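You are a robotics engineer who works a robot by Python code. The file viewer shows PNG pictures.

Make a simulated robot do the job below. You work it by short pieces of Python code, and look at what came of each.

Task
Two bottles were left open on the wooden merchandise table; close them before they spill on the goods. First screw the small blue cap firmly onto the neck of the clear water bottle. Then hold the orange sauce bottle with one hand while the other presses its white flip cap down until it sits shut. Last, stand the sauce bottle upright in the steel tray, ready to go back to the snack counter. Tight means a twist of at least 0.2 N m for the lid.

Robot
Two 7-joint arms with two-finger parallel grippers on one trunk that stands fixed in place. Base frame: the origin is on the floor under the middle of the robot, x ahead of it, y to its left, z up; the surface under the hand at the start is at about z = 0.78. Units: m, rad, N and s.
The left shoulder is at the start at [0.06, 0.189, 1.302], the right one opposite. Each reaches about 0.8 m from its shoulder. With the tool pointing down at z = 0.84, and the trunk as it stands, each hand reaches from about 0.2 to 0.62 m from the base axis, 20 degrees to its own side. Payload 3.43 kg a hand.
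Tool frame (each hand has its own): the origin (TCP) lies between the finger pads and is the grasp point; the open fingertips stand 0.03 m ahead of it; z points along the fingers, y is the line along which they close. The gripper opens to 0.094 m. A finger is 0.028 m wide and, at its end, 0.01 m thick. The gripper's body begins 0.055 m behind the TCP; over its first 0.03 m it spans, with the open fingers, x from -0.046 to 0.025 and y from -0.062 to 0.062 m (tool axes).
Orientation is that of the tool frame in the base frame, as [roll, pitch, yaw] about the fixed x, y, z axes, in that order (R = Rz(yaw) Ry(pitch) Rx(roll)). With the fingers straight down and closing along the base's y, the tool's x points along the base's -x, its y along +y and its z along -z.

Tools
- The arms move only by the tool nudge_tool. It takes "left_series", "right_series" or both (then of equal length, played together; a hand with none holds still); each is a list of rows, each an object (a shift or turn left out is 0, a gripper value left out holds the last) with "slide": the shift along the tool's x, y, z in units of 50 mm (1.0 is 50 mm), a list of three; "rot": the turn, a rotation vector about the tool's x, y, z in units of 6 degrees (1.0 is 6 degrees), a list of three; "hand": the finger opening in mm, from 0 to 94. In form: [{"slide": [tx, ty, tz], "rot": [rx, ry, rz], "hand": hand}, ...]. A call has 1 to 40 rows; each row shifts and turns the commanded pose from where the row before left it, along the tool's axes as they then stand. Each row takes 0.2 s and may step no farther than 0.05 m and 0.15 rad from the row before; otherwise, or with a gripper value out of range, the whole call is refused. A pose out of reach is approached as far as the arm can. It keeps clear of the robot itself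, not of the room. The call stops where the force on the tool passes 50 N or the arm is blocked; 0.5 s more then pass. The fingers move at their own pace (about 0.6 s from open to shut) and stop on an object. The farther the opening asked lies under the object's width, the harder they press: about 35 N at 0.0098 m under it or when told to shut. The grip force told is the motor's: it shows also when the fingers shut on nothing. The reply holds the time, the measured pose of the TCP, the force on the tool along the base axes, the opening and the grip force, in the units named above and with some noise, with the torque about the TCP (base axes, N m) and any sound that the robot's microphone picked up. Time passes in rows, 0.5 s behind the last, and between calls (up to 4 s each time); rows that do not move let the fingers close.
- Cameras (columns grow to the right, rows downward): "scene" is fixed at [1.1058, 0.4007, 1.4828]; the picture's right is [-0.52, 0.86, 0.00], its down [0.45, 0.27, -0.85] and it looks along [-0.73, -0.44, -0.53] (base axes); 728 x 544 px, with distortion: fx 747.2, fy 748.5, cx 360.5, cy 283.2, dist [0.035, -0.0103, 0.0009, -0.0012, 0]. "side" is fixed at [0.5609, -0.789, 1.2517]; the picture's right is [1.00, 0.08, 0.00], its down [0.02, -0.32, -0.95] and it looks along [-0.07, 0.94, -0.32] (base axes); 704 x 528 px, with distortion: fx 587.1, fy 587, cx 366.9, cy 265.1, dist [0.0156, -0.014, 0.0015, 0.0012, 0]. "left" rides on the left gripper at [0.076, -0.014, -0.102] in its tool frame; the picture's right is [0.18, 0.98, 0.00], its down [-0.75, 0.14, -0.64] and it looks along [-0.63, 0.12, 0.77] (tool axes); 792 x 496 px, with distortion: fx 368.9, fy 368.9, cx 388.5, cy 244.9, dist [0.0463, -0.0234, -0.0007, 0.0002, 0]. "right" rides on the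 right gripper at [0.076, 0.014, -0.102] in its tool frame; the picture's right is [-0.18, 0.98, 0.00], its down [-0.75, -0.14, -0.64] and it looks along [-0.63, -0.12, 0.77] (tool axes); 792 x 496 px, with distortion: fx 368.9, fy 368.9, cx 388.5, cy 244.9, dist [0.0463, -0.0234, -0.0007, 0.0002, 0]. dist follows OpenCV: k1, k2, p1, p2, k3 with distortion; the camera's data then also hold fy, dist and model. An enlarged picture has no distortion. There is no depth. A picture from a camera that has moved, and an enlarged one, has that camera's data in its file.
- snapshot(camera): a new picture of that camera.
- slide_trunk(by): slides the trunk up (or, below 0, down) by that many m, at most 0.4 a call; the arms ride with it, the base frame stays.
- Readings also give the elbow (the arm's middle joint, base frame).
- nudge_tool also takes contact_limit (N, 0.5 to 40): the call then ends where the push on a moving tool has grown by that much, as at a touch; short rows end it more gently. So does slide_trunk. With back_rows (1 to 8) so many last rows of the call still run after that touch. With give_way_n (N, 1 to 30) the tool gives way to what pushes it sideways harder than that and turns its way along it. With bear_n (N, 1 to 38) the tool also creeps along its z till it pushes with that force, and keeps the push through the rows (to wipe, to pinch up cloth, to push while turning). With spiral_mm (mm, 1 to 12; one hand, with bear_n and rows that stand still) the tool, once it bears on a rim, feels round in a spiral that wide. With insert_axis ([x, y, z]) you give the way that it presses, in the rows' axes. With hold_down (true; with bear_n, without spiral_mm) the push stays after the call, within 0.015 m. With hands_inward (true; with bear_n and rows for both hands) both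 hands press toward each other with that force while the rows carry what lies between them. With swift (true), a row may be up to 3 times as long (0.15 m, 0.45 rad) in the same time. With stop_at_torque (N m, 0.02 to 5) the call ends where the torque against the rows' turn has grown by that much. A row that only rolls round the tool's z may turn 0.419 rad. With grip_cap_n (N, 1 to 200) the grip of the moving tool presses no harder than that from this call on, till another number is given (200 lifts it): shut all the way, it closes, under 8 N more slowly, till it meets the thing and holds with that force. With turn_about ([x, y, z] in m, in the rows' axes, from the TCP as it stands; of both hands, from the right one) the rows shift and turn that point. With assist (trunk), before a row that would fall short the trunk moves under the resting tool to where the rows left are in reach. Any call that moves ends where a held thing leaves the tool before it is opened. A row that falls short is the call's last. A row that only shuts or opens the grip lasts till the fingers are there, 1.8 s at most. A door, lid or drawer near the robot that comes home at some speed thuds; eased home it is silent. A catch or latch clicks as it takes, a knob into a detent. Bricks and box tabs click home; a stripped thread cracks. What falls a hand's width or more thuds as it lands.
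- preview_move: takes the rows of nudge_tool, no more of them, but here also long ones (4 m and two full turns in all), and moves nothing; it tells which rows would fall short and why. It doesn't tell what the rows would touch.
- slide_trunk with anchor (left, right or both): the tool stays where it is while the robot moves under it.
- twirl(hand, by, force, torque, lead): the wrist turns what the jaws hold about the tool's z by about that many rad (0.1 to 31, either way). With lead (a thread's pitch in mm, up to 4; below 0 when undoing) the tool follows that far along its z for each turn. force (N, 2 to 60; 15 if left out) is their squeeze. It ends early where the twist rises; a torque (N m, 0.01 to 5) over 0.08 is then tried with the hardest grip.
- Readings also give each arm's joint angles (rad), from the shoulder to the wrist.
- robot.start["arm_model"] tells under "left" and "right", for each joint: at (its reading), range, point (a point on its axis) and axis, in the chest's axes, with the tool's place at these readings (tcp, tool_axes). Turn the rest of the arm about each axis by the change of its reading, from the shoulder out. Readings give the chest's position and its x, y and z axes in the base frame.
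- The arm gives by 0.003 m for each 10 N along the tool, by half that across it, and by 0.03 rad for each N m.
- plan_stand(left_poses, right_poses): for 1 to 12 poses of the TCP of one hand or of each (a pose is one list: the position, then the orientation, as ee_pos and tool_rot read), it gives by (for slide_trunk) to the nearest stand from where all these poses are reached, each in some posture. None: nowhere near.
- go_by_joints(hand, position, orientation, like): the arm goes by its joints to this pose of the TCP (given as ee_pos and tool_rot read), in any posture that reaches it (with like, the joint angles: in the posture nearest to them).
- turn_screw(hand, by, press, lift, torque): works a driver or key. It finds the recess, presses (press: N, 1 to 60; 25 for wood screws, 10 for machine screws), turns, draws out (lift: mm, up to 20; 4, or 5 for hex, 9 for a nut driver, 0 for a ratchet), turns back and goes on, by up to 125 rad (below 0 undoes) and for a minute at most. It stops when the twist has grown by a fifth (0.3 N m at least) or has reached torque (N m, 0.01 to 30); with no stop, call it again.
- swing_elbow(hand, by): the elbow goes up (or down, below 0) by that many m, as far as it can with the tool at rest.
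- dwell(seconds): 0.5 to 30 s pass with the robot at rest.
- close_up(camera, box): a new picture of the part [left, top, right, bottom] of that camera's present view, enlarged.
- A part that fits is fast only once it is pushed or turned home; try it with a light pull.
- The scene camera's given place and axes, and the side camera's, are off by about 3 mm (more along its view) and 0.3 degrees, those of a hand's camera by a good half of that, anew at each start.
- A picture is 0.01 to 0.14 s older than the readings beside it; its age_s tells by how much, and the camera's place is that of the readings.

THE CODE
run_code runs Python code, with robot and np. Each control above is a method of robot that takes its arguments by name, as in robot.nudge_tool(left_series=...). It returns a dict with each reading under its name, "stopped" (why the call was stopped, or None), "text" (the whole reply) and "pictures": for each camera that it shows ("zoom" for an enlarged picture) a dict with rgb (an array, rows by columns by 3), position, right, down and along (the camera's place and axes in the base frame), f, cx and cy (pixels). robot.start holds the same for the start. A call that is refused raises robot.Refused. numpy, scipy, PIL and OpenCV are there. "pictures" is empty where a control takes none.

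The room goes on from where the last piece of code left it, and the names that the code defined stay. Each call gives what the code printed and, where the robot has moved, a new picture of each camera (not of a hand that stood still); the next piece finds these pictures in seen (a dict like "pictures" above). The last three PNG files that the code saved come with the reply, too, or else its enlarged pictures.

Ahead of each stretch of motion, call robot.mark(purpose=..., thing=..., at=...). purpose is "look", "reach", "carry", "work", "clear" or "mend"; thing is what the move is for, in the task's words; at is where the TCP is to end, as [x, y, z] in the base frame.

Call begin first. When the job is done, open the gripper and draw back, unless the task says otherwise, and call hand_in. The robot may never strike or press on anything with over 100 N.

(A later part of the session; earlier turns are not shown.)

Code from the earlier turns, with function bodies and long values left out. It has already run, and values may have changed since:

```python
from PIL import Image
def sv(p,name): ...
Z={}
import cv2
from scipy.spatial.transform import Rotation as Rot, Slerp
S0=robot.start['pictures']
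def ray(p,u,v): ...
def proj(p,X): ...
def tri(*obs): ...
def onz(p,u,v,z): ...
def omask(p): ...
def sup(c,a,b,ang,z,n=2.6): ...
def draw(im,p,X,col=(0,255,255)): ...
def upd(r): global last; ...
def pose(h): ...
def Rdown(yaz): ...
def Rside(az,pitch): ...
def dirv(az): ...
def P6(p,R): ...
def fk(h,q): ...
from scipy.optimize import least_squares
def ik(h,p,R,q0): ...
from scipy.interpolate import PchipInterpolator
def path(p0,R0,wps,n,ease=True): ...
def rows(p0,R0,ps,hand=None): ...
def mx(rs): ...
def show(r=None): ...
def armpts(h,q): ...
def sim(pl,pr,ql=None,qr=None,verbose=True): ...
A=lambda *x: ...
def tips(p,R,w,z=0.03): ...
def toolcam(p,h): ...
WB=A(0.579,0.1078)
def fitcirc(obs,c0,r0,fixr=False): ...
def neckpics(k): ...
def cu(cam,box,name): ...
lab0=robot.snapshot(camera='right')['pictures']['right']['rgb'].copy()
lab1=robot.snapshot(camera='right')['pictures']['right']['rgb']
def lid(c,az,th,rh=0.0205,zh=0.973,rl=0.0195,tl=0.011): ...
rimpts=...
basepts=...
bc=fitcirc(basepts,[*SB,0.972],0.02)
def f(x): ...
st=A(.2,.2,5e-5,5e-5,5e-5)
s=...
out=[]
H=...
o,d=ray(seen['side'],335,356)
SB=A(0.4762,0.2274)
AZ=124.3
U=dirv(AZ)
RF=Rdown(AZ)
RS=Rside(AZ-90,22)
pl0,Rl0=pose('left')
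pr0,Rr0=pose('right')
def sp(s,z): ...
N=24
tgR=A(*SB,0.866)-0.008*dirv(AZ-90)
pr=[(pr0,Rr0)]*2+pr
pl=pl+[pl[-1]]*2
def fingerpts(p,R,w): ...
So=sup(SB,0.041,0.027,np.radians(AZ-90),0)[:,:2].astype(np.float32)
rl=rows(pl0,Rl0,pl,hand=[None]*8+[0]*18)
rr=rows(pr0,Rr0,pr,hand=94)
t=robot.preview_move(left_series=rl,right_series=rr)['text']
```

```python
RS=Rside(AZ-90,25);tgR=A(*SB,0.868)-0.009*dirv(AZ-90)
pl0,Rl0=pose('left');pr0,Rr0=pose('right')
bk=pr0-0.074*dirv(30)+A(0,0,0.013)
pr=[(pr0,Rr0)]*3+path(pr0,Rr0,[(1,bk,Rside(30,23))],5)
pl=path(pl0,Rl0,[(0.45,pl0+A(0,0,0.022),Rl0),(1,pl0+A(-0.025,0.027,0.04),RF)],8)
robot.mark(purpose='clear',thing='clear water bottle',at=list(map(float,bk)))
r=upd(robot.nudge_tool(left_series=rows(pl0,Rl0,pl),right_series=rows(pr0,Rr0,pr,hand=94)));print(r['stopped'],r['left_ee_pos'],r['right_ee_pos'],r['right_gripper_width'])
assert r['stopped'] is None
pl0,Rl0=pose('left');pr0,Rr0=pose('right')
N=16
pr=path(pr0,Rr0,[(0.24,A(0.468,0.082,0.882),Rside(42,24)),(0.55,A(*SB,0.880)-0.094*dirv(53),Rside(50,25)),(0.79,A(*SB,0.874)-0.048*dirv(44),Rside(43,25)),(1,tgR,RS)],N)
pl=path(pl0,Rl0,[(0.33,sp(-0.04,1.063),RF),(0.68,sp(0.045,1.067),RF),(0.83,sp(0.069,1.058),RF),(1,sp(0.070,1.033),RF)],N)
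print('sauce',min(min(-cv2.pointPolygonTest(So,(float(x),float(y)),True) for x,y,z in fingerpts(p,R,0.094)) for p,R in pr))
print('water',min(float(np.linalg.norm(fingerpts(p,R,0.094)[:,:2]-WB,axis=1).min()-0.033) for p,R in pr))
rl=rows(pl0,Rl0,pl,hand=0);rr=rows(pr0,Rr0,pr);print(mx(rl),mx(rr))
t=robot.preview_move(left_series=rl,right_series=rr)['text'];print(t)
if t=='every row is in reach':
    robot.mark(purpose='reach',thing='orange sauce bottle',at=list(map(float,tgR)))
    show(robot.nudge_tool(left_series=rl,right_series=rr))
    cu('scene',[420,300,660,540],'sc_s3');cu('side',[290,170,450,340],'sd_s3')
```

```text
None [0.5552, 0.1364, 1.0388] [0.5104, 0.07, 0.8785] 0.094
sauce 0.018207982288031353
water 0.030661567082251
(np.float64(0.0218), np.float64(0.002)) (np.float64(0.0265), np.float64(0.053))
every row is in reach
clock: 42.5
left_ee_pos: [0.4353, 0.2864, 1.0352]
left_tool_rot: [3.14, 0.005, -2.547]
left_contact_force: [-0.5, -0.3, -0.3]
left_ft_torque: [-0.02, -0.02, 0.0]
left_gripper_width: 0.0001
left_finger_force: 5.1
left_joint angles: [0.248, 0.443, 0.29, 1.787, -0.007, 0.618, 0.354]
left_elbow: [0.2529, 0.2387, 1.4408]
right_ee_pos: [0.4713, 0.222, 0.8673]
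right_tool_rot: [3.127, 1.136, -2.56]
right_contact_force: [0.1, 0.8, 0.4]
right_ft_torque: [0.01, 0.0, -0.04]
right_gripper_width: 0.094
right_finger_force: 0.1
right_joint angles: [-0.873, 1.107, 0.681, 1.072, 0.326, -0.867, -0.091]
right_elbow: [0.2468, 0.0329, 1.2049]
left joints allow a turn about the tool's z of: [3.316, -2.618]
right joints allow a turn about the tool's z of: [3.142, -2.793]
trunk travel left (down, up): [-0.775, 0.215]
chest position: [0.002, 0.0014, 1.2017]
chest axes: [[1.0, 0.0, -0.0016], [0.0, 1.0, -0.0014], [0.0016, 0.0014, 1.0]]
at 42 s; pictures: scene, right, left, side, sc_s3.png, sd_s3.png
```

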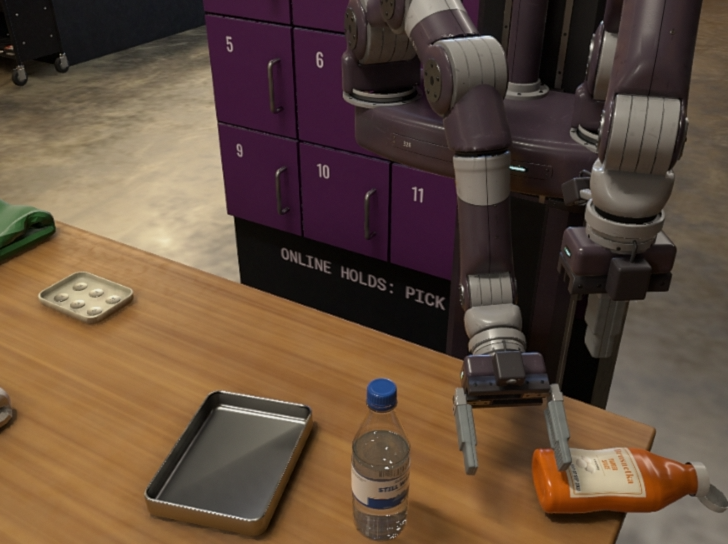

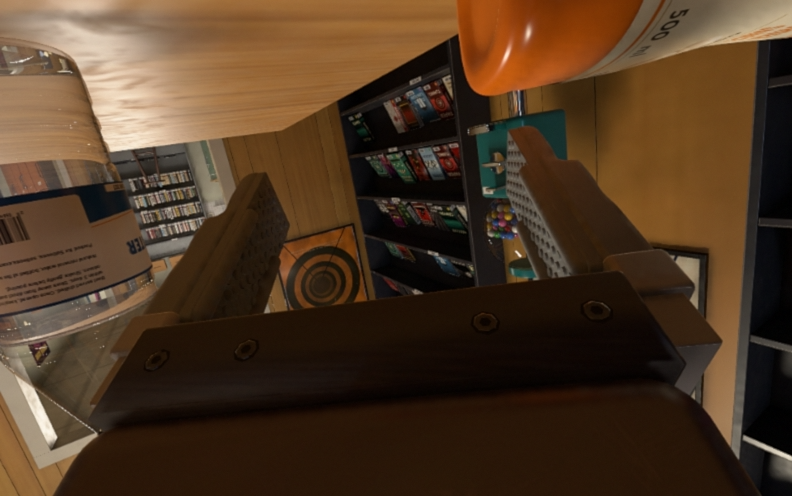

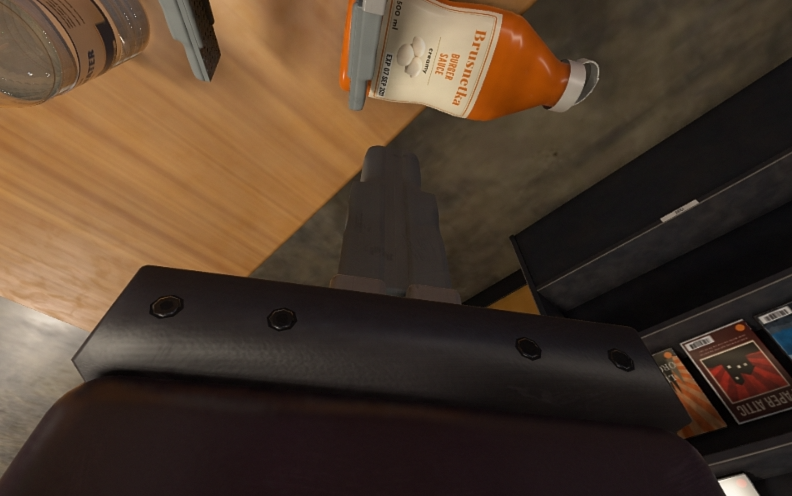

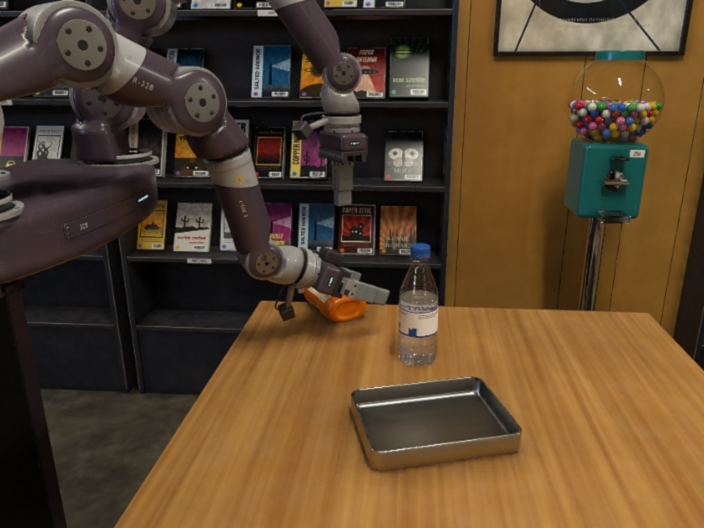

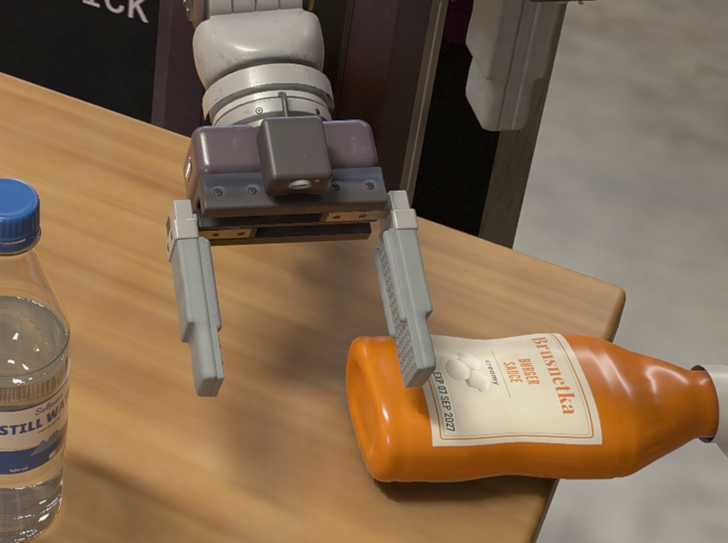

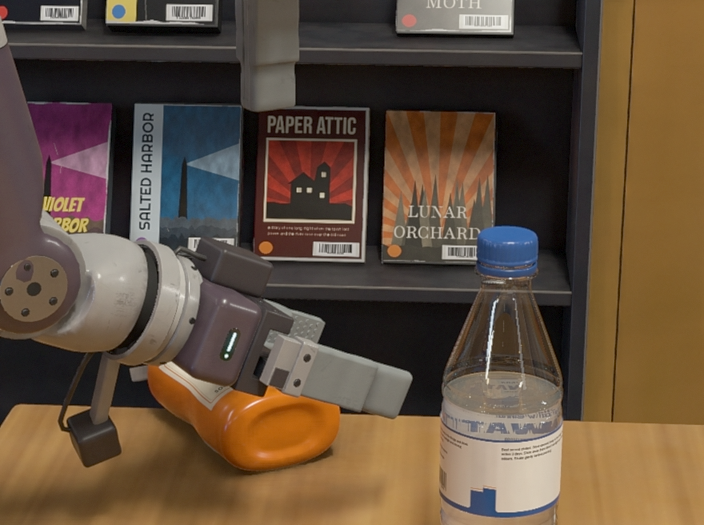

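```python
r=robot.snapshot(camera='scene');print(r['text'])
cu('scene',[490,380,728,544],'sc_f1');cu('side',[240,260,400,350],'sd_f1');cu('left',[300,0,640,200],'l_f1')
```

```text
taken
at 42 s; pictures: sc_f1.png, sd_f1.png, l_f1.png
```

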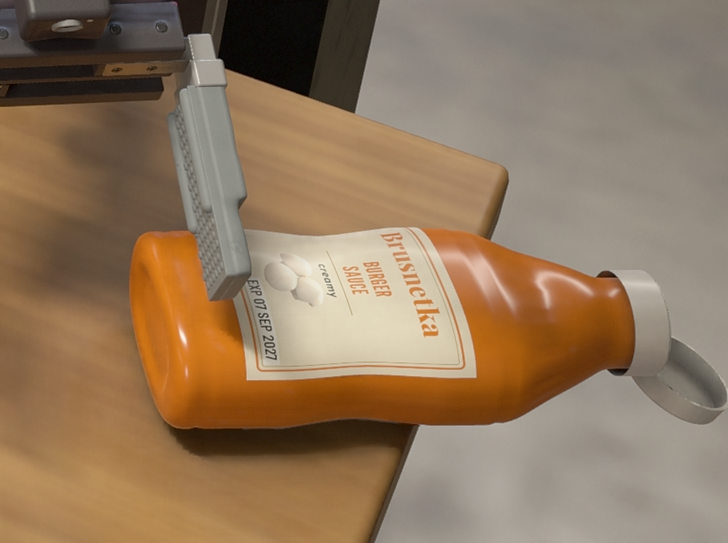

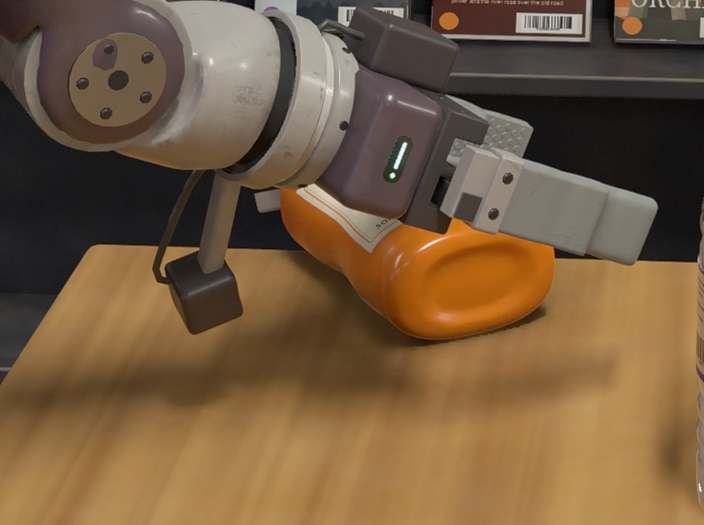

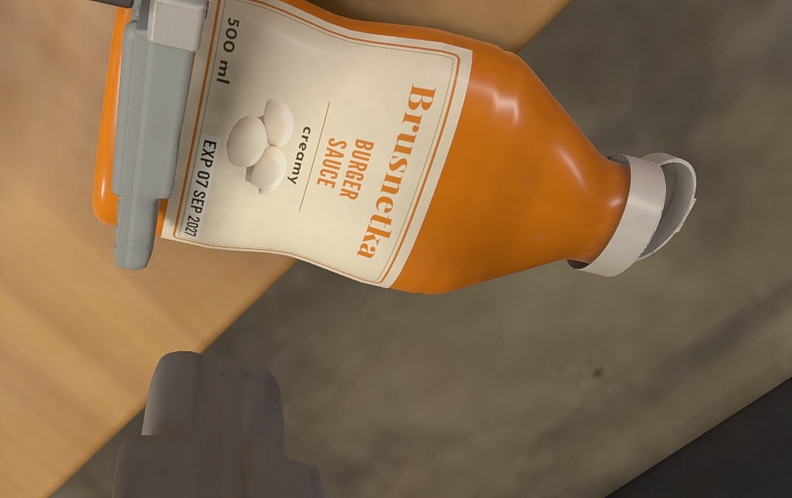

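```python
TR=tri(('sc_f1',476,378),('l_f1',390,289));TL=tri(('sc_f1',412,227),('l_f1',472,50));BR=tri(('sc_f1',246,380),('l_f1',161,238))
print(TR,TL,BR)
print('egg',tri(('sc_f1',298,276),('l_f1',267,145)),'ml')
print('edge',onz(S0['scene'],655,430,0.779),onz(S0['scene'],616,540,0.779),onz(S0['side'],262,301,0.779),onz(S0['side'],650,314,0.779),onz(S0['side'],117,527,0.779))
w=TR[0]-TL[0];print('wide az',np.degrees(np.arctan2(w[1],w[0])),'roll',np.degrees(np.arcsin(w[2]/np.linalg.norm(w))),np.linalg.norm(w))
a=TR[0]-BR[0];print('axis az',np.degrees(np.arctan2(a[1],a[0])),np.degrees(np.arcsin(a[2]/np.linalg.norm(a))),np.linalg.norm(a))
print('upright label',tri(('sc_b',505,330),('sd_b',308,226)),tri(('sc_b',485,470),('sd_b',306,345)),tri(('sd_b',205,244),('r_b',214,203)))
# silhouette points
up={'sd_b':[(189,210),(188,235),(190,260),(191,285),(190,310),(189,340),(190,370),(307,205),(308,230),(305,258),(303,282),(305,305),(307,330),(305,365),(197,186),(209,160),(299,183),(286,158)],
'sc_b':[(583,265),(581,295),(574,325),(566,355),(563,385),(561,420),(555,460),(549,485),(449,225),(445,255),(441,290),(437,325),(432,360),(429,400),(432,435),(447,470),(470,497),(505,506),(530,502),(455,190),(576,225)],
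'l_b':[(298,240),(302,200),(314,168),(317,125),(327,92),(350,66),(385,56),(420,69),(450,105),(472,155),(482,205),(484,255),(486,300),(304,275)],
'r_b':[(85,150),(95,110),(125,82),(165,68),(200,79),(240,98),(275,127),(320,143),(365,170),(100,198),(130,238),(170,272),(205,295),(240,335),(290,370)]}
HS=A(0,0.006,0.025,0.045,0.075,0.105,0.122,0.135,0.16,0.178)
def body(x,hs=None):
    hs=np.linspace(0,0.178,46) if hs is None else hs
    aa=PchipInterpolator(HS,x[:10])(hs);bb=PchipInterpolator(HS,x[10:20])(hs)
    return [sup((0,0),a_,b_,0,h,x[20])[::2] for a_,b_,h in zip(aa,bb,hs)]
def sil_res(rings,p0,R,obs):
    res=[]
    for n,pts in obs.items():
        Uv=proj(Z[n],R.apply(np.vstack(rings))+p0).astype(np.float32).reshape(len(rings),-1,2)
        hull=[cv2.convexHull(Uv[i:i+2].reshape(-1,2)) for i in range(len(rings)-1)]
        k=np.linalg.norm(p0-Z[n]['position'])/Z[n]['f']*1000
        res+=[k*max(cv2.pointPolygonTest(h,(float(u),float(v)),True) for h in hull) for u,v in pts]
    return np.array(res)
x0=np.r_[A(.036,.040,.041,.041,.039,.041,.041,.036,.024,.018),A(.022,.026,.027,.027,.024,.027,.027,.025,.019,.018),2.6,0.4752,0.227,34.3,np.zeros(8)]
st=np.r_[np.ones(20)*1e-4,0.02,1e-4,1e-4,0.2,np.ones(8)*0.2]
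def f(x):
    obs={n:np.array(p)+x[24+2*i:26+2*i] for i,(n,p) in enumerate(up.items())}
    return np.r_[sil_res(body(x),A(x[21],x[22],0.779),Rot.from_euler('z',x[23],degrees=True),obs),(x-x0)[:20]*300,x[24:]*0.15]
s=least_squares(f,x0,x_scale=st,max_nfev=12,jac=lambda x:np.stack([(f(x+e*st)-f(x-e*st))/(2*(e@st)) for e in np.eye(len(x0))],1))
BX=s.x;print(BX[:10],BX[10:20],BX[20:],np.sqrt((s.fun**2).mean()))
```

```text
(array([0.4211, 0.369 , 0.8181]), [0.7, 0.7]) (array([0.3556, 0.3269, 0.8193]), [1.8, 1.8]) (array([0.4671, 0.2957, 0.8189]), [0.6, 0.6])
egg (array([0.4182, 0.298 , 0.8315]), [1.1, 1.1]) ml
edge [0.2541 0.3508 0.779 ] [0.4627 0.354  0.779 ] [0.2532 0.3392 0.779 ] [1.042  0.3325 0.779 ] [ 0.2533 -0.3006  0.779 ]
wide az 32.701061886770596 roll -0.874667729258002 0.07788927573702341
axis az 122.1397446200117 -0.5780102960255562 0.08654491819872963
upright label (array([0.5137, 0.2393, 0.8877]), [1.3, 1.3]) (array([0.5131, 0.2396, 0.8004]), [1.3, 1.3]) (array([0.4522, 0.1939, 0.8902]), [2.6, 2.6])
[0.0361 0.0414 0.042  0.0411 0.0392 0.0413 0.0412 0.0373 0.0248 0.018 ] [0.0212 0.0256 0.0261 0.0263 0.0244 0.0262 0.0261 0.0246 0.0185 0.0184] [ 2.6038  0.478   0.2272 35.5509  4.3231 -1.1126 -4.1232 -0.4825 -1.2299  8.3613 -1.7497 -3.3741] 0.5051802019845298
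at 42 s; pictures: none, as the robot has not moved
```

```python
ly={'sc_f1':[(130,275),(137,240),(160,231),(140,360),(160,412),(185,429),(240,428),(300,424),(360,419),(420,424),(480,425),(520,415),(570,388),(330,234),(400,226),(450,230),(490,241),(550,265)],
'l_f1':[(94,195),(101,120),(108,50),(108,224),(200,246),(260,254),(320,266),(380,287),(430,293),(480,284),(530,269),(340,17),(400,26),(460,35),(515,54),(555,97),(590,138)],
'sd_f1':[(281,215),(298,245),(345,274),(365,302),(405,334),(435,339),(490,331),(535,311),(553,275)]}
BB=body(BX)
def Rly(az,roll=0):
    z=dirv(az);y=A(0,0,-1);return Rot.from_matrix(np.stack([np.cross(y,z),y,z],1))*Rot.from_euler('z',roll,degrees=True)
st=A(1e-4,1e-4,1e-4,.1,.3)
def fitly(obs,x0):
    f=lambda x: sil_res(BB,x[:3],Rly(x[3],x[4]),obs)
    s=least_squares(f,x0,x_scale=st,max_nfev=20,jac=lambda x:np.stack([(f(x+e*st)-f(x-e*st))/(2*(e@st)) for e in np.eye(5)],1));return s.x,np.sqrt((s.fun**2).mean())
LY,e=fitly(ly,A(0.4466,0.2559,0.805,122.3,0));print(LY,e)
Rb=Rly(LY[3]);G=LY[:3]+0.083*dirv(LY[3]);print('grip point',G)
TILT=28
def Rup(al): return Rot.from_euler('z',al-90,degrees=True)   # body y = hinge side
Rrel=Rup(0).inv()*Rside(0,TILT)
RG=Rb*Rrel;tG=A(G[0]+0.001,G[1],0.8185);print(RG.as_matrix())
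PP=A(0.455,0.045);AL=-45
pl0,Rl0=pose('left');pr0,Rr0=pose('right')
hov=tG-0.085*RG.apply([0,0,1]);RWAIT=A(0.515,-0.05,1.06);RP=Rdown(AL+180)
N=20
pl=path(pl0,Rl0,[(0.5,A(0.40,0.335,1.0),Slerp([0,1],Rot.concatenate([Rl0,RG]))(0.6)),(1,hov,RG)],N)
pr=path(pr0,Rr0,[(0.15,pr0+A(-0.018,-0.018,0.025),Rr0),(0.5,A(0.44,0.09,0.96),Rside(38,50)),(1,RWAIT,RP)],N)
ql,qr=sim(pl,pr)
print('water',min(float(np.linalg.norm(fingerpts(p,R,0.094)[:,:2]-WB,axis=1).min()-0.033) for p,R in pr))
rl=rows(pl0,Rl0,pl,hand=94);rr=rows(pr0,Rr0,pr,hand=[None]*6+[0]*14);print(mx(rl),mx(rr))
RU=Rside(AL,TILT);tU=A(*PP,0.864)-0.012*dirv(AL)
sl=Slerp([0,1],Rot.concatenate([RG,RU]));print('turn',(RG.inv()*RU).magnitude())
L2=[(tG,RG),(tG+A(0,0,0.05),sl(0.05)),(A(0.43,0.27,0.92),sl(0.35)),(A(0.445,0.17,0.92),sl(0.7)),(tU+A(0,0,0.025),RU),(tU,RU),(tU,RU),(tU,RU),(tU,RU),(tU+A(0,0,0.05),RU),(A(0.578,-0.087,0.915),Rside(-30,TILT)),(A(0.578,-0.087,0.865),Rside(-30,TILT))]
far=A(0.40,-0.27,1.12)
R2=[(RWAIT,RP)]*5+[(A(*PP,1.033)+0.07*dirv(AL),RP),(A(*PP,1.01),RP),(A(*PP,1.06),RP),(A(0.43,-0.15,1.1),RP),(far,RP),(far,RP),(far,RP)]
sim(L2,R2,ql,qr)
print(robot.preview_move(left_series=rows(pl0,Rl0,pl+L2),right_series=rows(pr0,Rr0,pr+R2))['text'])
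```

```text
[  0.4473   0.2523   0.8039 121.8444  -3.0458] 1.4226732292553443
grip point [0.4035 0.3228 0.8039]
[[ 0.4659 -0.8495  0.2477]
 [-0.75   -0.5276 -0.3988]
 [ 0.4695 -0.     -0.8829]]
dist [0.15 0.15 0.15 0.15 0.15 0.16 0.17 0.19 0.21 0.23 0.26 0.28 0.3  0.32 0.34 0.36 0.37 0.37 0.37 0.37] 
err 0.4059 
ql [0.74 0.77 0.5  1.64 1.01 0.58 0.43] qr [-0.21  0.83 -0.21  1.72 -2.86 -0.77  2.37]
water 0.04113514335999284
(np.float64(0.0134), np.float64(0.128)) (np.float64(0.0279), np.float64(0.095))
turn 2.979414145583894
dist [0.37 0.36 0.32 0.24 0.18 0.15 0.1  0.14 0.28 0.36 0.28 0.3 ] 
err 0.4059 
ql [-0.45  0.96  1.46  0.03  2.86  0.4  -2.92] qr [ 0.34  0.41 -0.21  2.22 -2.86 -0.69  1.8 ]
left hand would fall short: row 26, 27, 28, 29, 31, 32 (row 26: joint 3, 6, 7 at its end (1 is at the shoulder); short by 0.013 m and 0.017 rad; the last pose is in reach with the trunk moved by -0.1 m; with assist the robot looks for a place from which the rows are in reach)
right hand would fall short: row 14, 15, 16, 17, 18, 19, 20, 21, 22, 23, 24, 25, 26, 27, 28, 29, 30, 31, 32 (row 14: the arm can't take that pose from this posture; short by 0.02 m and 0.07 rad; another posture of the arm reaches the last pose; with assist the robot looks for a place from which the rows are in reach)
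at 42 s; pictures: scene, side
```

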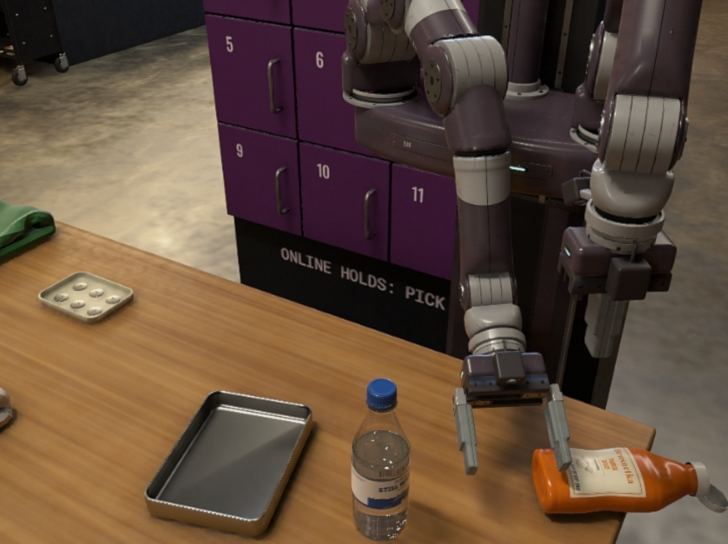

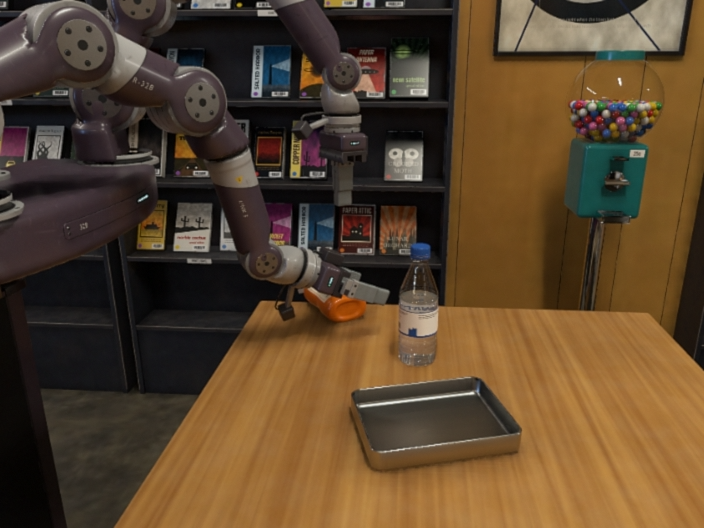

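```python
SH={'left':A(0.061,0.189),'right':A(0.061,-0.189)}
def aaz(h,p): d=np.array(p)[:2]-SH[h];return float(np.degrees(np.arctan2(d[1],d[0])))
def path2(wps,n):
    """wps: (t,x,y,z,az,pitch)"""
    W=np.array(wps,float);u=np.arange(1,n+1)/n;u=np.clip(0.4*u+0.6*(1-np.cos(np.pi*u))/2,0,1)
    V=PchipInterpolator(W[:,0],W[:,1:])(u);return [(v[:3],Rside(v[3],v[4])) for v in V]
AZB=122.0;RG=Rside(AZB,90+TILT);hov=tG-0.085*RG.apply([0,0,1])
N=20
pl=path2([(0,*pl0,34.1,90),(0.5,0.405,0.325,1.0,80,102),(1,*hov,AZB,90+TILT)],N)
RWAIT=A(0.505,-0.05,1.05)
w1=(0.452,0.165,0.925);w2=(0.455,0.09,0.965);w3=(0.48,0.0,1.02)
pr=path2([(0,*pr0,34.2,25),(0.13,0.456,0.204,0.895,38,29),(0.28,*w1,aaz('right',w1),42),(0.5,*w2,aaz('right',w2),62),(0.78,*w3,aaz('right',w3)+3,82),(1,*RWAIT,45,90)],N)
ql,qr=sim(pl,pr)
print('water',min(float(np.linalg.norm(fingerpts(p,R,0.094)[:,:2]-WB,axis=1).min()-0.033) for p,R in pr))
def carry(p0,n):
    a=(0.425,0.27,0.925);b=(0.455,0.205,0.915)
    return path2([(0,*p0,AZB,90+TILT),(0.12,p0[0],p0[1]-0.004,p0[2]+0.05,AZB-6,90+TILT-6),(0.5,*a,aaz('left',a)+3,82),(0.72,*b,aaz('left',b),48),(0.9,0.452,0.095,0.90,-27,31),(1,tU[0],tU[1],0.885,AL,TILT)],n)
L2=[(tG,RG)]+carry(tG,11)+[(tU,RU)]*4+[(tU+A(0,0,0.05),RU),(A(0.578,-0.087,0.915),Rside(-30,TILT)),(A(0.578,-0.087,0.865),Rside(-30,TILT))]
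R2=[(RWAIT,RP)]*12+[(A(*PP,1.033)+0.07*dirv(AL),RP),(A(*PP,1.01),RP),(A(*PP,1.05),RP),(A(0.43,-0.15,1.08),RP),(far,RP),(far,RP),(far,RP)]
sim(L2[:13],R2[:13],ql,qr);sim(L2,R2,ql,qr)
print(robot.preview_move(left_series=rows(pl0,Rl0,pl+L2),right_series=rows(pr0,Rr0,pr+R2))['text'])
```

```text
dist [0.15 0.14 0.14 0.14 0.15 0.15 0.17 0.18 0.21 0.22 0.24 0.26 0.29 0.31 0.33 0.35 0.37 0.37 0.37 0.37] 
err 0.0002 
ql [0.74 0.75 0.54 1.62 1.01 0.58 0.44] qr [-0.3   0.6   0.31  1.36  0.    0.87 -0.48]
water 0.030425050314674726
dist [0.37 0.37 0.35 0.33 0.32 0.34 0.32 0.29 0.25 0.2  0.18 0.18 0.16] 
err 0.0007 
ql [-0.03  0.92  0.85  1.56 -0.7  -1.22 -0.14] qr [-0.39  0.68  0.3   1.29  0.    0.87 -0.39]
dist [0.37 0.37 0.35 0.33 0.32 0.34 0.32 0.29 0.25 0.2  0.18 0.18 0.16 0.11 0.14 0.27 0.37 0.28 0.29] 
err 0.0007 
ql [-0.48  1.16  0.53  1.18 -0.06 -0.81  0.02] qr [ 0.24  0.13  0.37  1.82  0.    0.83 -1.02]
every row is in reach
at 42 s; pictures: scene, side
```

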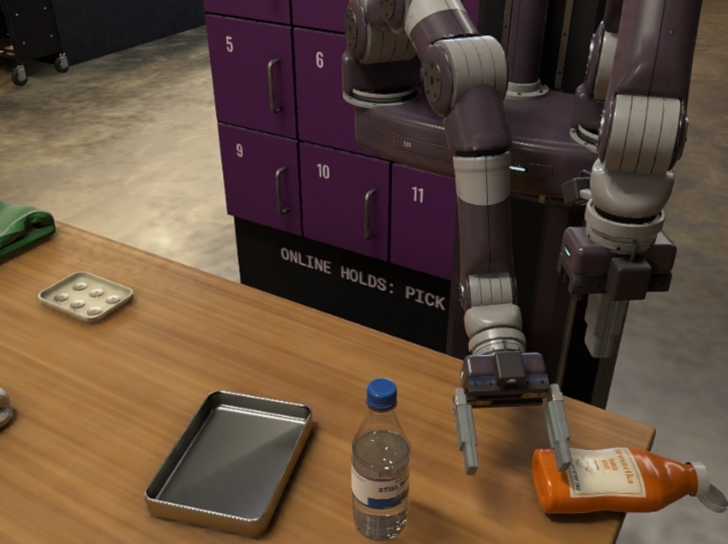

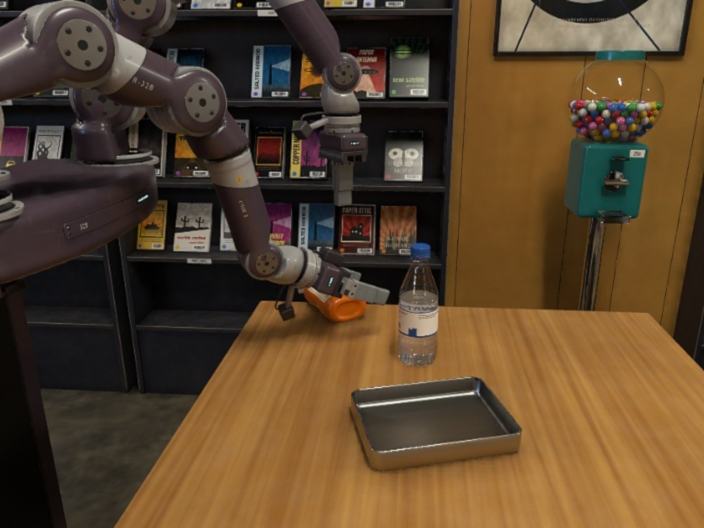

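```python
N=24
pl=path2([(0,*pl0,34.1,90),(0.5,0.405,0.325,1.0,80,102),(1,*hov,AZB,90+TILT)],N)
w1=(0.445,0.165,0.93);w2=(0.445,0.085,0.97);w3=(0.47,-0.005,1.025)
pr=path2([(0,*pr0,34.2,25),(0.13,0.456,0.204,0.898,38,29),(0.28,*w1,aaz('right',w1),42),(0.5,*w2,aaz('right',w2),62),(0.78,*w3,aaz('right',w3)+3,82),(1,*RWAIT,45,90)],N)
rl=rows(pl0,Rl0,pl,hand=[None]*8+[94]*16);rr=rows(pr0,Rr0,pr,hand=[None]*3+[0]*21);print(mx(rl),mx(rr))
t=robot.preview_move(left_series=rl,right_series=rr)['text'];print(t)
if t=='every row is in reach':
    robot.mark(purpose='mend',thing='orange sauce bottle',at=list(map(float,tG)))
    show(robot.nudge_tool(left_series=rl,right_series=rr))
    cu('scene',[490,360,728,544],'sc_f2');cu('side',[240,230,400,350],'sd_f2');cu('left',[200,0,600,300],'l_f2')
```

```text
(np.float64(0.0114), np.float64(0.09)) (np.float64(0.0234), np.float64(0.098))
every row is in reach
clock: 47.7
left_ee_pos: [0.3825, 0.3555, 0.895]
left_tool_rot: [3.141, -0.485, -1.009]
left_contact_force: [-0.6, -0.6, 0.5]
left_ft_torque: [-0.02, -0.01, 0.01]
left_gripper_width: 0.0936
left_finger_force: 0.1
left_joint angles: [0.74, 0.735, 0.571, 1.597, 1.009, 0.572, 0.442]
left_elbow: [0.2593, 0.3689, 1.3314]
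right_ee_pos: [0.5044, -0.0496, 1.0528]
right_tool_rot: [3.141, -0.004, -2.356]
right_contact_force: [-0.3, 1.1, 0.5]
right_ft_torque: [0.01, 0.01, -0.01]
right_gripper_width: 0.0002
right_finger_force: 25.5
right_joint angles: [-0.302, 0.599, 0.304, 1.372, 0.0, 0.867, -0.482]
right_elbow: [0.2847, -0.1198, 1.4067]
left joints allow a turn about the tool's z of: [3.84, -2.618]
right joints allow a turn about the tool's z of: [3.491, -2.443]
trunk travel left (down, up): [-0.775, 0.215]
chest position: [0.0021, 0.002, 1.2048]
chest axes: [[1.0, 0.0, -0.0018], [0.0, 1.0, -0.0012], [0.0018, 0.0012, 1.0]]
at 48 s; pictures: scene, right, left, side, sc_f2.png, sd_f2.png, l_f2.png
```

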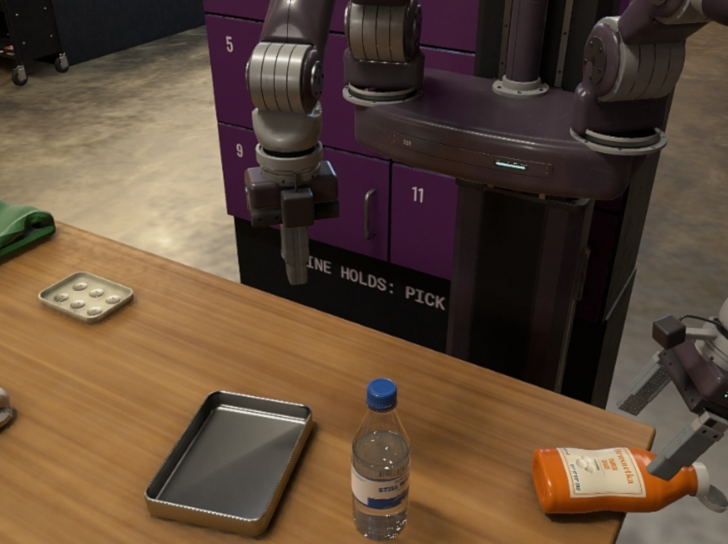

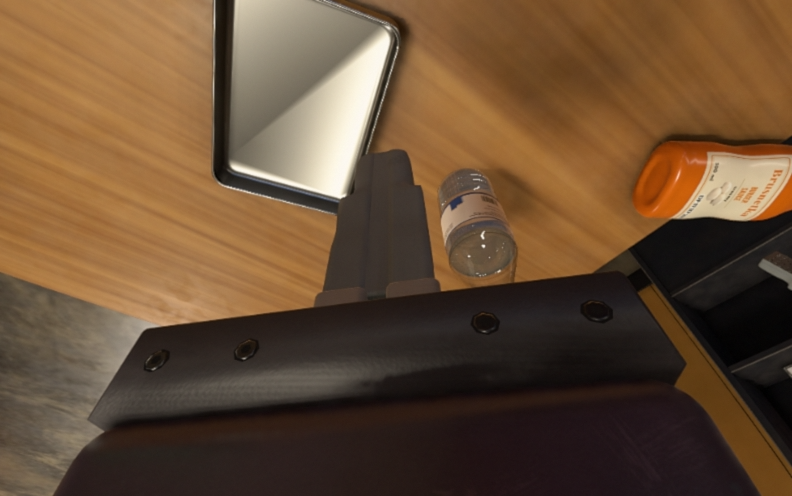

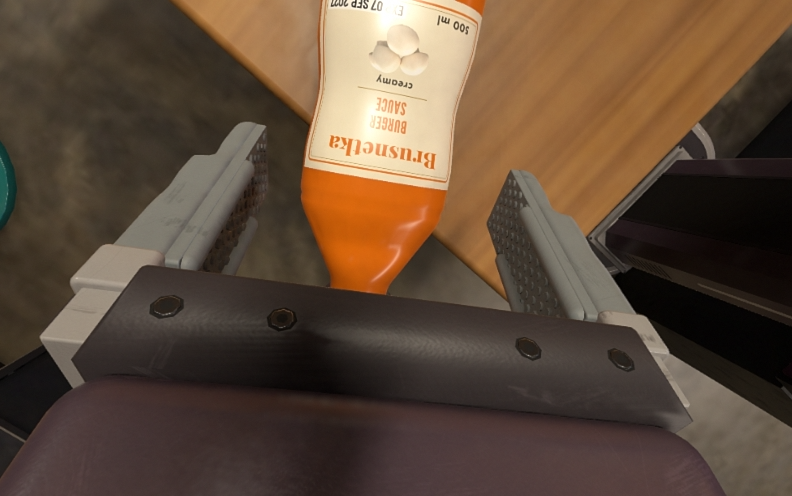

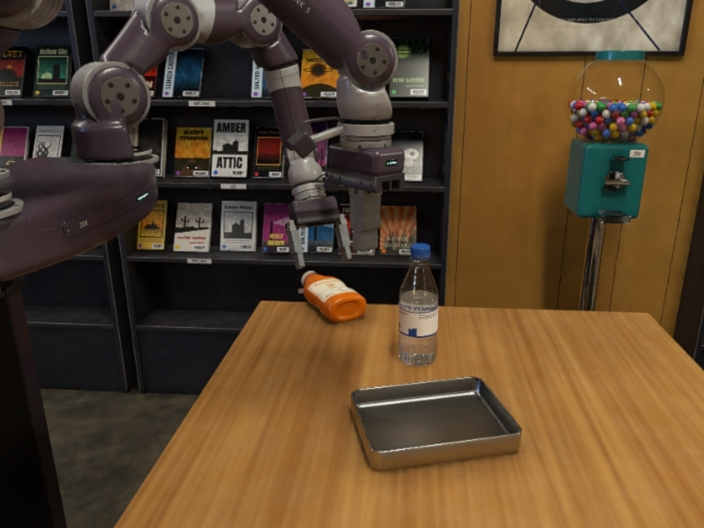

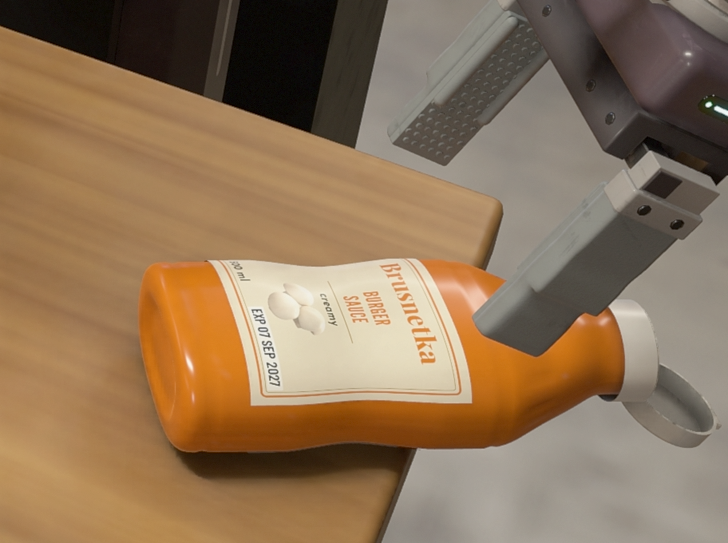

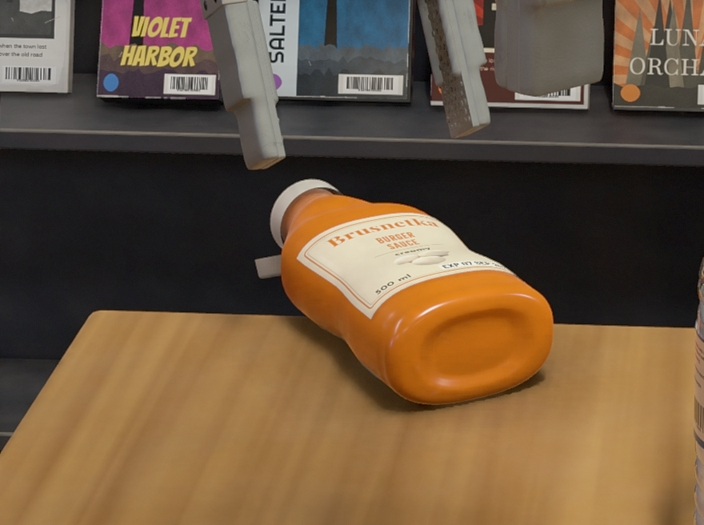

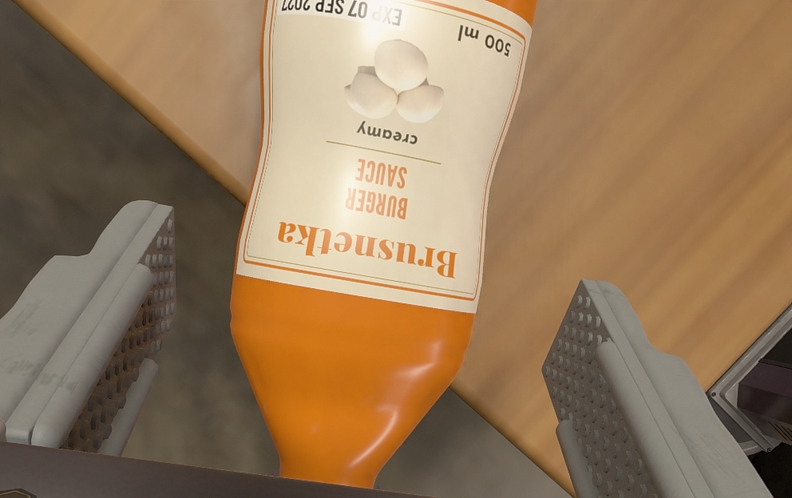

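```python
pl0,Rl0=pose('left')
tc=toolcam(Z['l_f2'],'left')
print('tips',onz(tc,173,206,0.03),onz(tc,583,279,0.03))
bc_=dict(tc);bc_['position']=pl0+Rl0.apply(tc['position'])
for k in ('right','down','along'): bc_[k]=Rl0.apply(tc[k])
for z in (0.818,0.821):
  a,b=onz(bc_,236,275,z),onz(bc_,476,312,z);m=(a+b)/2
  print(z,np.linalg.norm(a-b),m,Rl0.inv().apply(m-pl0),np.degrees(np.arctan2(*(a-b)[1::-1])))
  e=onz(bc_,393,92,z+0.0125);print(' egg',Rl0.inv().apply(e-pl0))
print('fixed: TL',tri(('sc_f2',417,258),('sd_f2',296,256)),'BL',tri(('sc_f2',209,260),('sd_f2',370,319)),'BR',tri(('sc_f2',251,405),('sd_f2',513,273)))
for n in ('sc_f2','sd_f2'):
    p=Z[n];im=p['rgb'].copy()
    for X in tips(pl0,Rl0,0.094): draw(im,p,X)
    for X in tips(tG,RG,0.094): draw(im,p,X,(0,0,255))
    for X in BB[::6]: draw(im,p,Rly(LY[3]).apply(X)+LY[:3],(0,255,0))
    Image.fromarray(im).save(n+'.png')
print(Rl0.inv().apply(tG-pl0))
```

```text
tips [ 0.0152 -0.048   0.03  ] [0.0149 0.047  0.03  ]
0.818 0.07813858856013357 [0.3908 0.3448 0.818 ] [-0.024  -0.0014  0.0744] 32.72267402130413
 egg [ 0.0329 -0.0014  0.0902]
0.821 0.07698190132916884 [0.391  0.3448 0.821 ] [-0.0225 -0.0016  0.0718] 32.72267402130412
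 egg [ 0.0336 -0.0016  0.0872]
fixed: TL (array([0.351 , 0.3303, 0.8151]), [2.0, 2.0]) BL (array([0.3972, 0.2558, 0.8151]), [1.9, 1.9]) BR (array([0.4611, 0.2967, 0.8185]), [3.8, 3.8])
[-0.0008 -0.0012  0.086 ]
at 48 s; pictures: sc_f2.png, sd_f2.png
```

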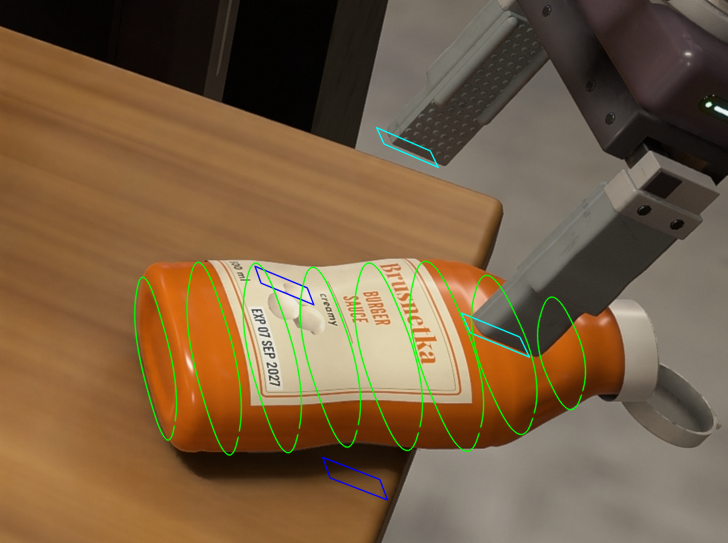

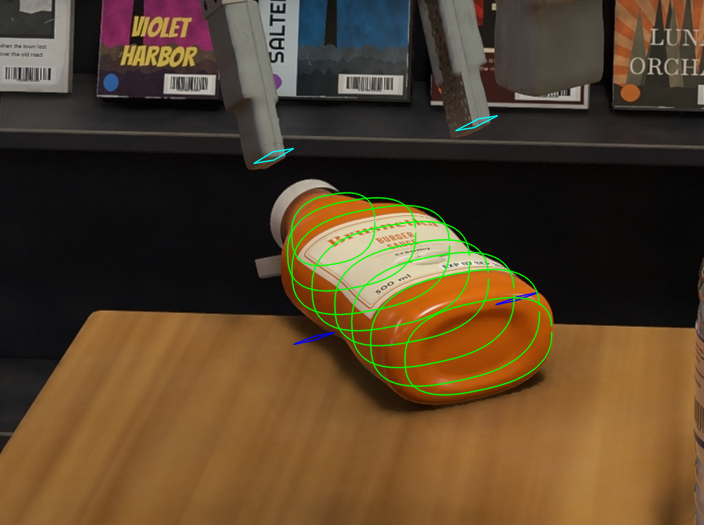

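```python
RG=Rside(122.5,90+TILT)
robot.mark(purpose='mend',thing='orange sauce bottle',at=list(map(float,tG)))
r=upd(robot.nudge_tool(left_series=rows(pl0,Rl0,path(pl0,Rl0,[(1,tG,RG)],8,ease=False)),contact_limit=4));print(r['stopped'],r['left_ee_pos'],r['left_contact_force'])
if r['stopped'] is None:
    show(robot.nudge_tool(left_series=[{'hand':0}],grip_cap_n=18))
cu('scene',[490,360,728,544],'sc_f3');cu('side',[240,230,400,350],'sd_f3')
```

```text
None [0.4063, 0.3221, 0.817] [-0.2, -0.7, 0.3]
clock: 52.5
left_ee_pos: [0.4065, 0.3227, 0.8165]
left_tool_rot: [3.14, -0.485, -1.002]
left_contact_force: [0.6, -1.3, 0.4]
left_mean force: [0.02, -0.26, 0.0]
left_ft_torque: [-0.07, 0.07, 0.04]
left_gripper_width: 0.0804
left_finger_force: 16.9
left_joint angles: [0.632, 0.934, 0.667, 1.388, 1.232, 0.517, 0.312]
left_elbow: [0.2886, 0.3552, 1.2598]
right_ee_pos: [0.5043, -0.0495, 1.0529]
right_tool_rot: [3.141, -0.004, -2.359]
right_contact_force: [0.1, -0.3, 0.5]
right_mean force: [0.32, -0.09, -0.07]
right_ft_torque: [0.01, 0.01, 0.01]
right_gripper_width: 0.0002
right_finger_force: 25.2
right_joint angles: [-0.304, 0.599, 0.304, 1.372, 0.0, 0.867, -0.48]
right_elbow: [0.2859, -0.1146, 1.4064]
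left joints allow a turn about the tool's z of: [3.84, -2.793]
trunk travel left (down, up): [-0.777, 0.213]
chest position: [0.0021, 0.0017, 1.2049]
chest axes: [[1.0, 0.0, -0.0018], [0.0, 1.0, -0.0009], [0.0018, 0.0009, 1.0]]
at 53 s; pictures: scene, left, side, sc_f3.png, sd_f3.png
```

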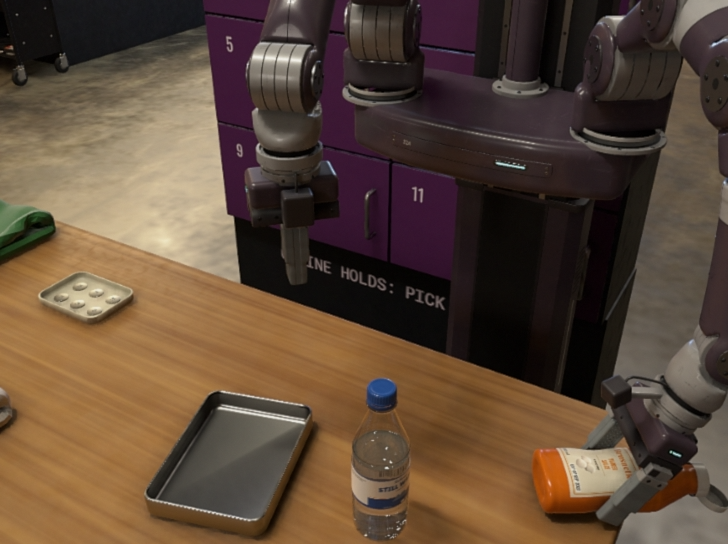

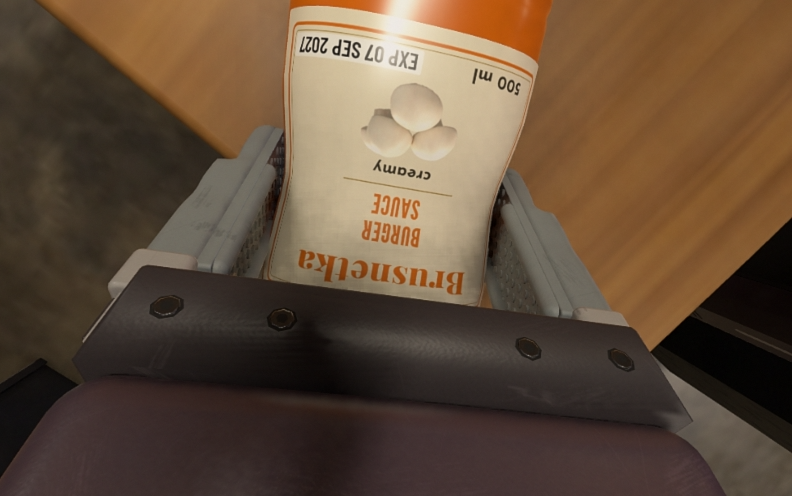

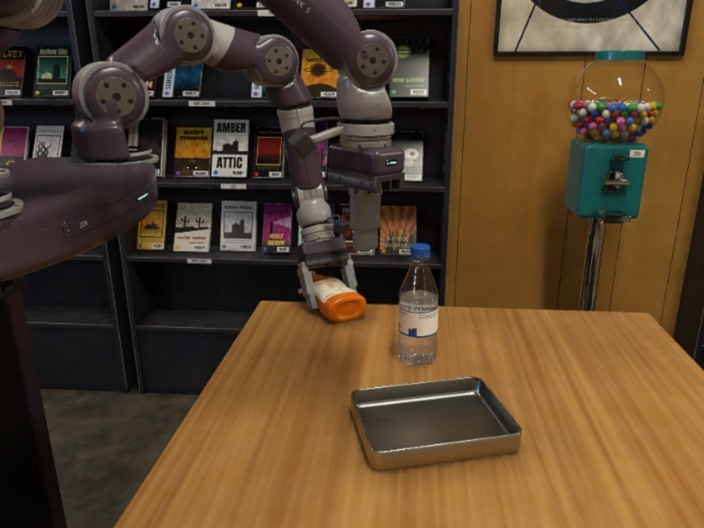

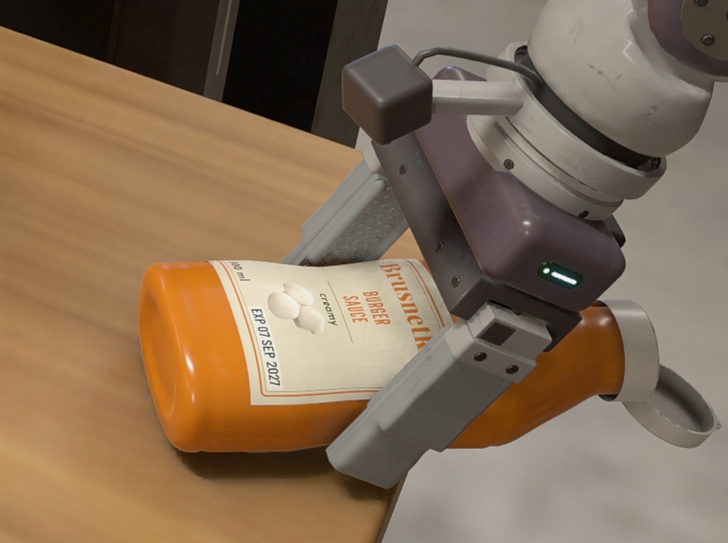

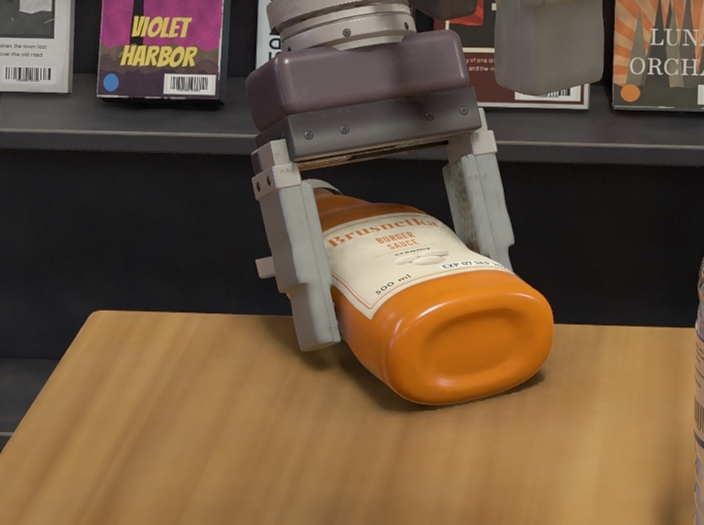

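```python
pl0,Rl0=pose('left');ref=robot.snapshot(camera='left')['pictures']['left']['rgb'].copy()
Rb=Rly(122.5);pb=A(0.391,0.3448,0.806)-0.109*dirv(122.5)
Brel_p=Rl0.inv().apply(pb-pl0);Brel_R=Rl0.inv()*Rb
lidb=np.vstack(lid((0,0),90,112,zh=0.195)[:2]);BP=np.vstack(BB[::3]+[lidb])
def bpts(p,R): return p+R.apply(Brel_p+Brel_R.apply(BP))
RU=Rup(AL)*Brel_R.inv();tU=A(*PP,0.780)-RU.apply(Brel_p);print('tU',tU,Brel_p)
a=(0.425,0.275,0.93);b=(0.45,0.21,0.92)
pl=path2([(0,*pl0,122.5,117.8),(0.14,pl0[0],pl0[1]-0.004,pl0[2]+0.06,118,112),(0.52,*a,aaz('left',a)+3,82),(0.71,*b,aaz('left',b),48),(0.89,0.447,0.10,0.90,-27,31),(1,tU[0],tU[1],tU[2]+0.018,AL,27.8)],34)
print('over table z',np.round([min([9]+[q[2] for q in bpts(p,R) if q[1]<0.36]) for p,R in pl],3))
print('water',np.round([np.linalg.norm(np.vstack([bpts(p,R),fingerpts(p,R,0.08)])[:,:2]-WB,axis=1).min()-0.033 for p,R in pl],3))
print('right',np.round(min(np.linalg.norm(bpts(p,R)[:,None]-fingerpts(*pose('right'),0)[None],axis=2).min() for p,R in pl),3))
ql,qr=sim(pl,None)
rl=rows(pl0,Rl0,pl);print(mx(rl))
print(robot.preview_move(left_series=rl)['text'])
```

```text
tU [0.4467 0.0516 0.862 ] [0.0677 0.0013 0.0475]
over table z [0.786 0.794 0.802 0.811 0.82  0.828 0.834 0.839 0.843 0.848 0.852 0.856 0.859 0.861 0.861 0.86  0.858 0.854 0.848 0.842 0.837 0.833 0.831 0.828 0.826 0.823
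 0.82  0.817 0.814 0.81  0.807 0.804 0.801 0.798]
water [0.159 0.158 0.158 0.157 0.156 0.155 0.154 0.152 0.149 0.148 0.15  0.157 0.164 0.16  0.156 0.148 0.141 0.133 0.12  0.105 0.09  0.071 0.054 0.037 0.027 0.027
 0.032 0.038 0.044 0.041 0.041 0.043 0.045 0.048]
right 0.043
dist [0.37 0.37 0.37 0.36 0.36 0.35 0.35 0.34 0.34 0.33 0.32 0.32 0.32 0.32 0.33 0.34 0.34 0.33 0.32 0.31 0.3  0.28 0.27 0.26 0.24 0.23 0.21 0.2  0.19 0.19 0.18
 0.18 0.18 0.18] 
err 0.0006 
ql [-0.04  0.86  0.88  1.58 -0.69 -1.22 -0.13] qr [-0.3   0.6   0.3   1.37  0.    0.87 -0.48]
(np.float64(0.0221), np.float64(0.244))
every row is in reach
at 53 s; pictures: scene, side
```

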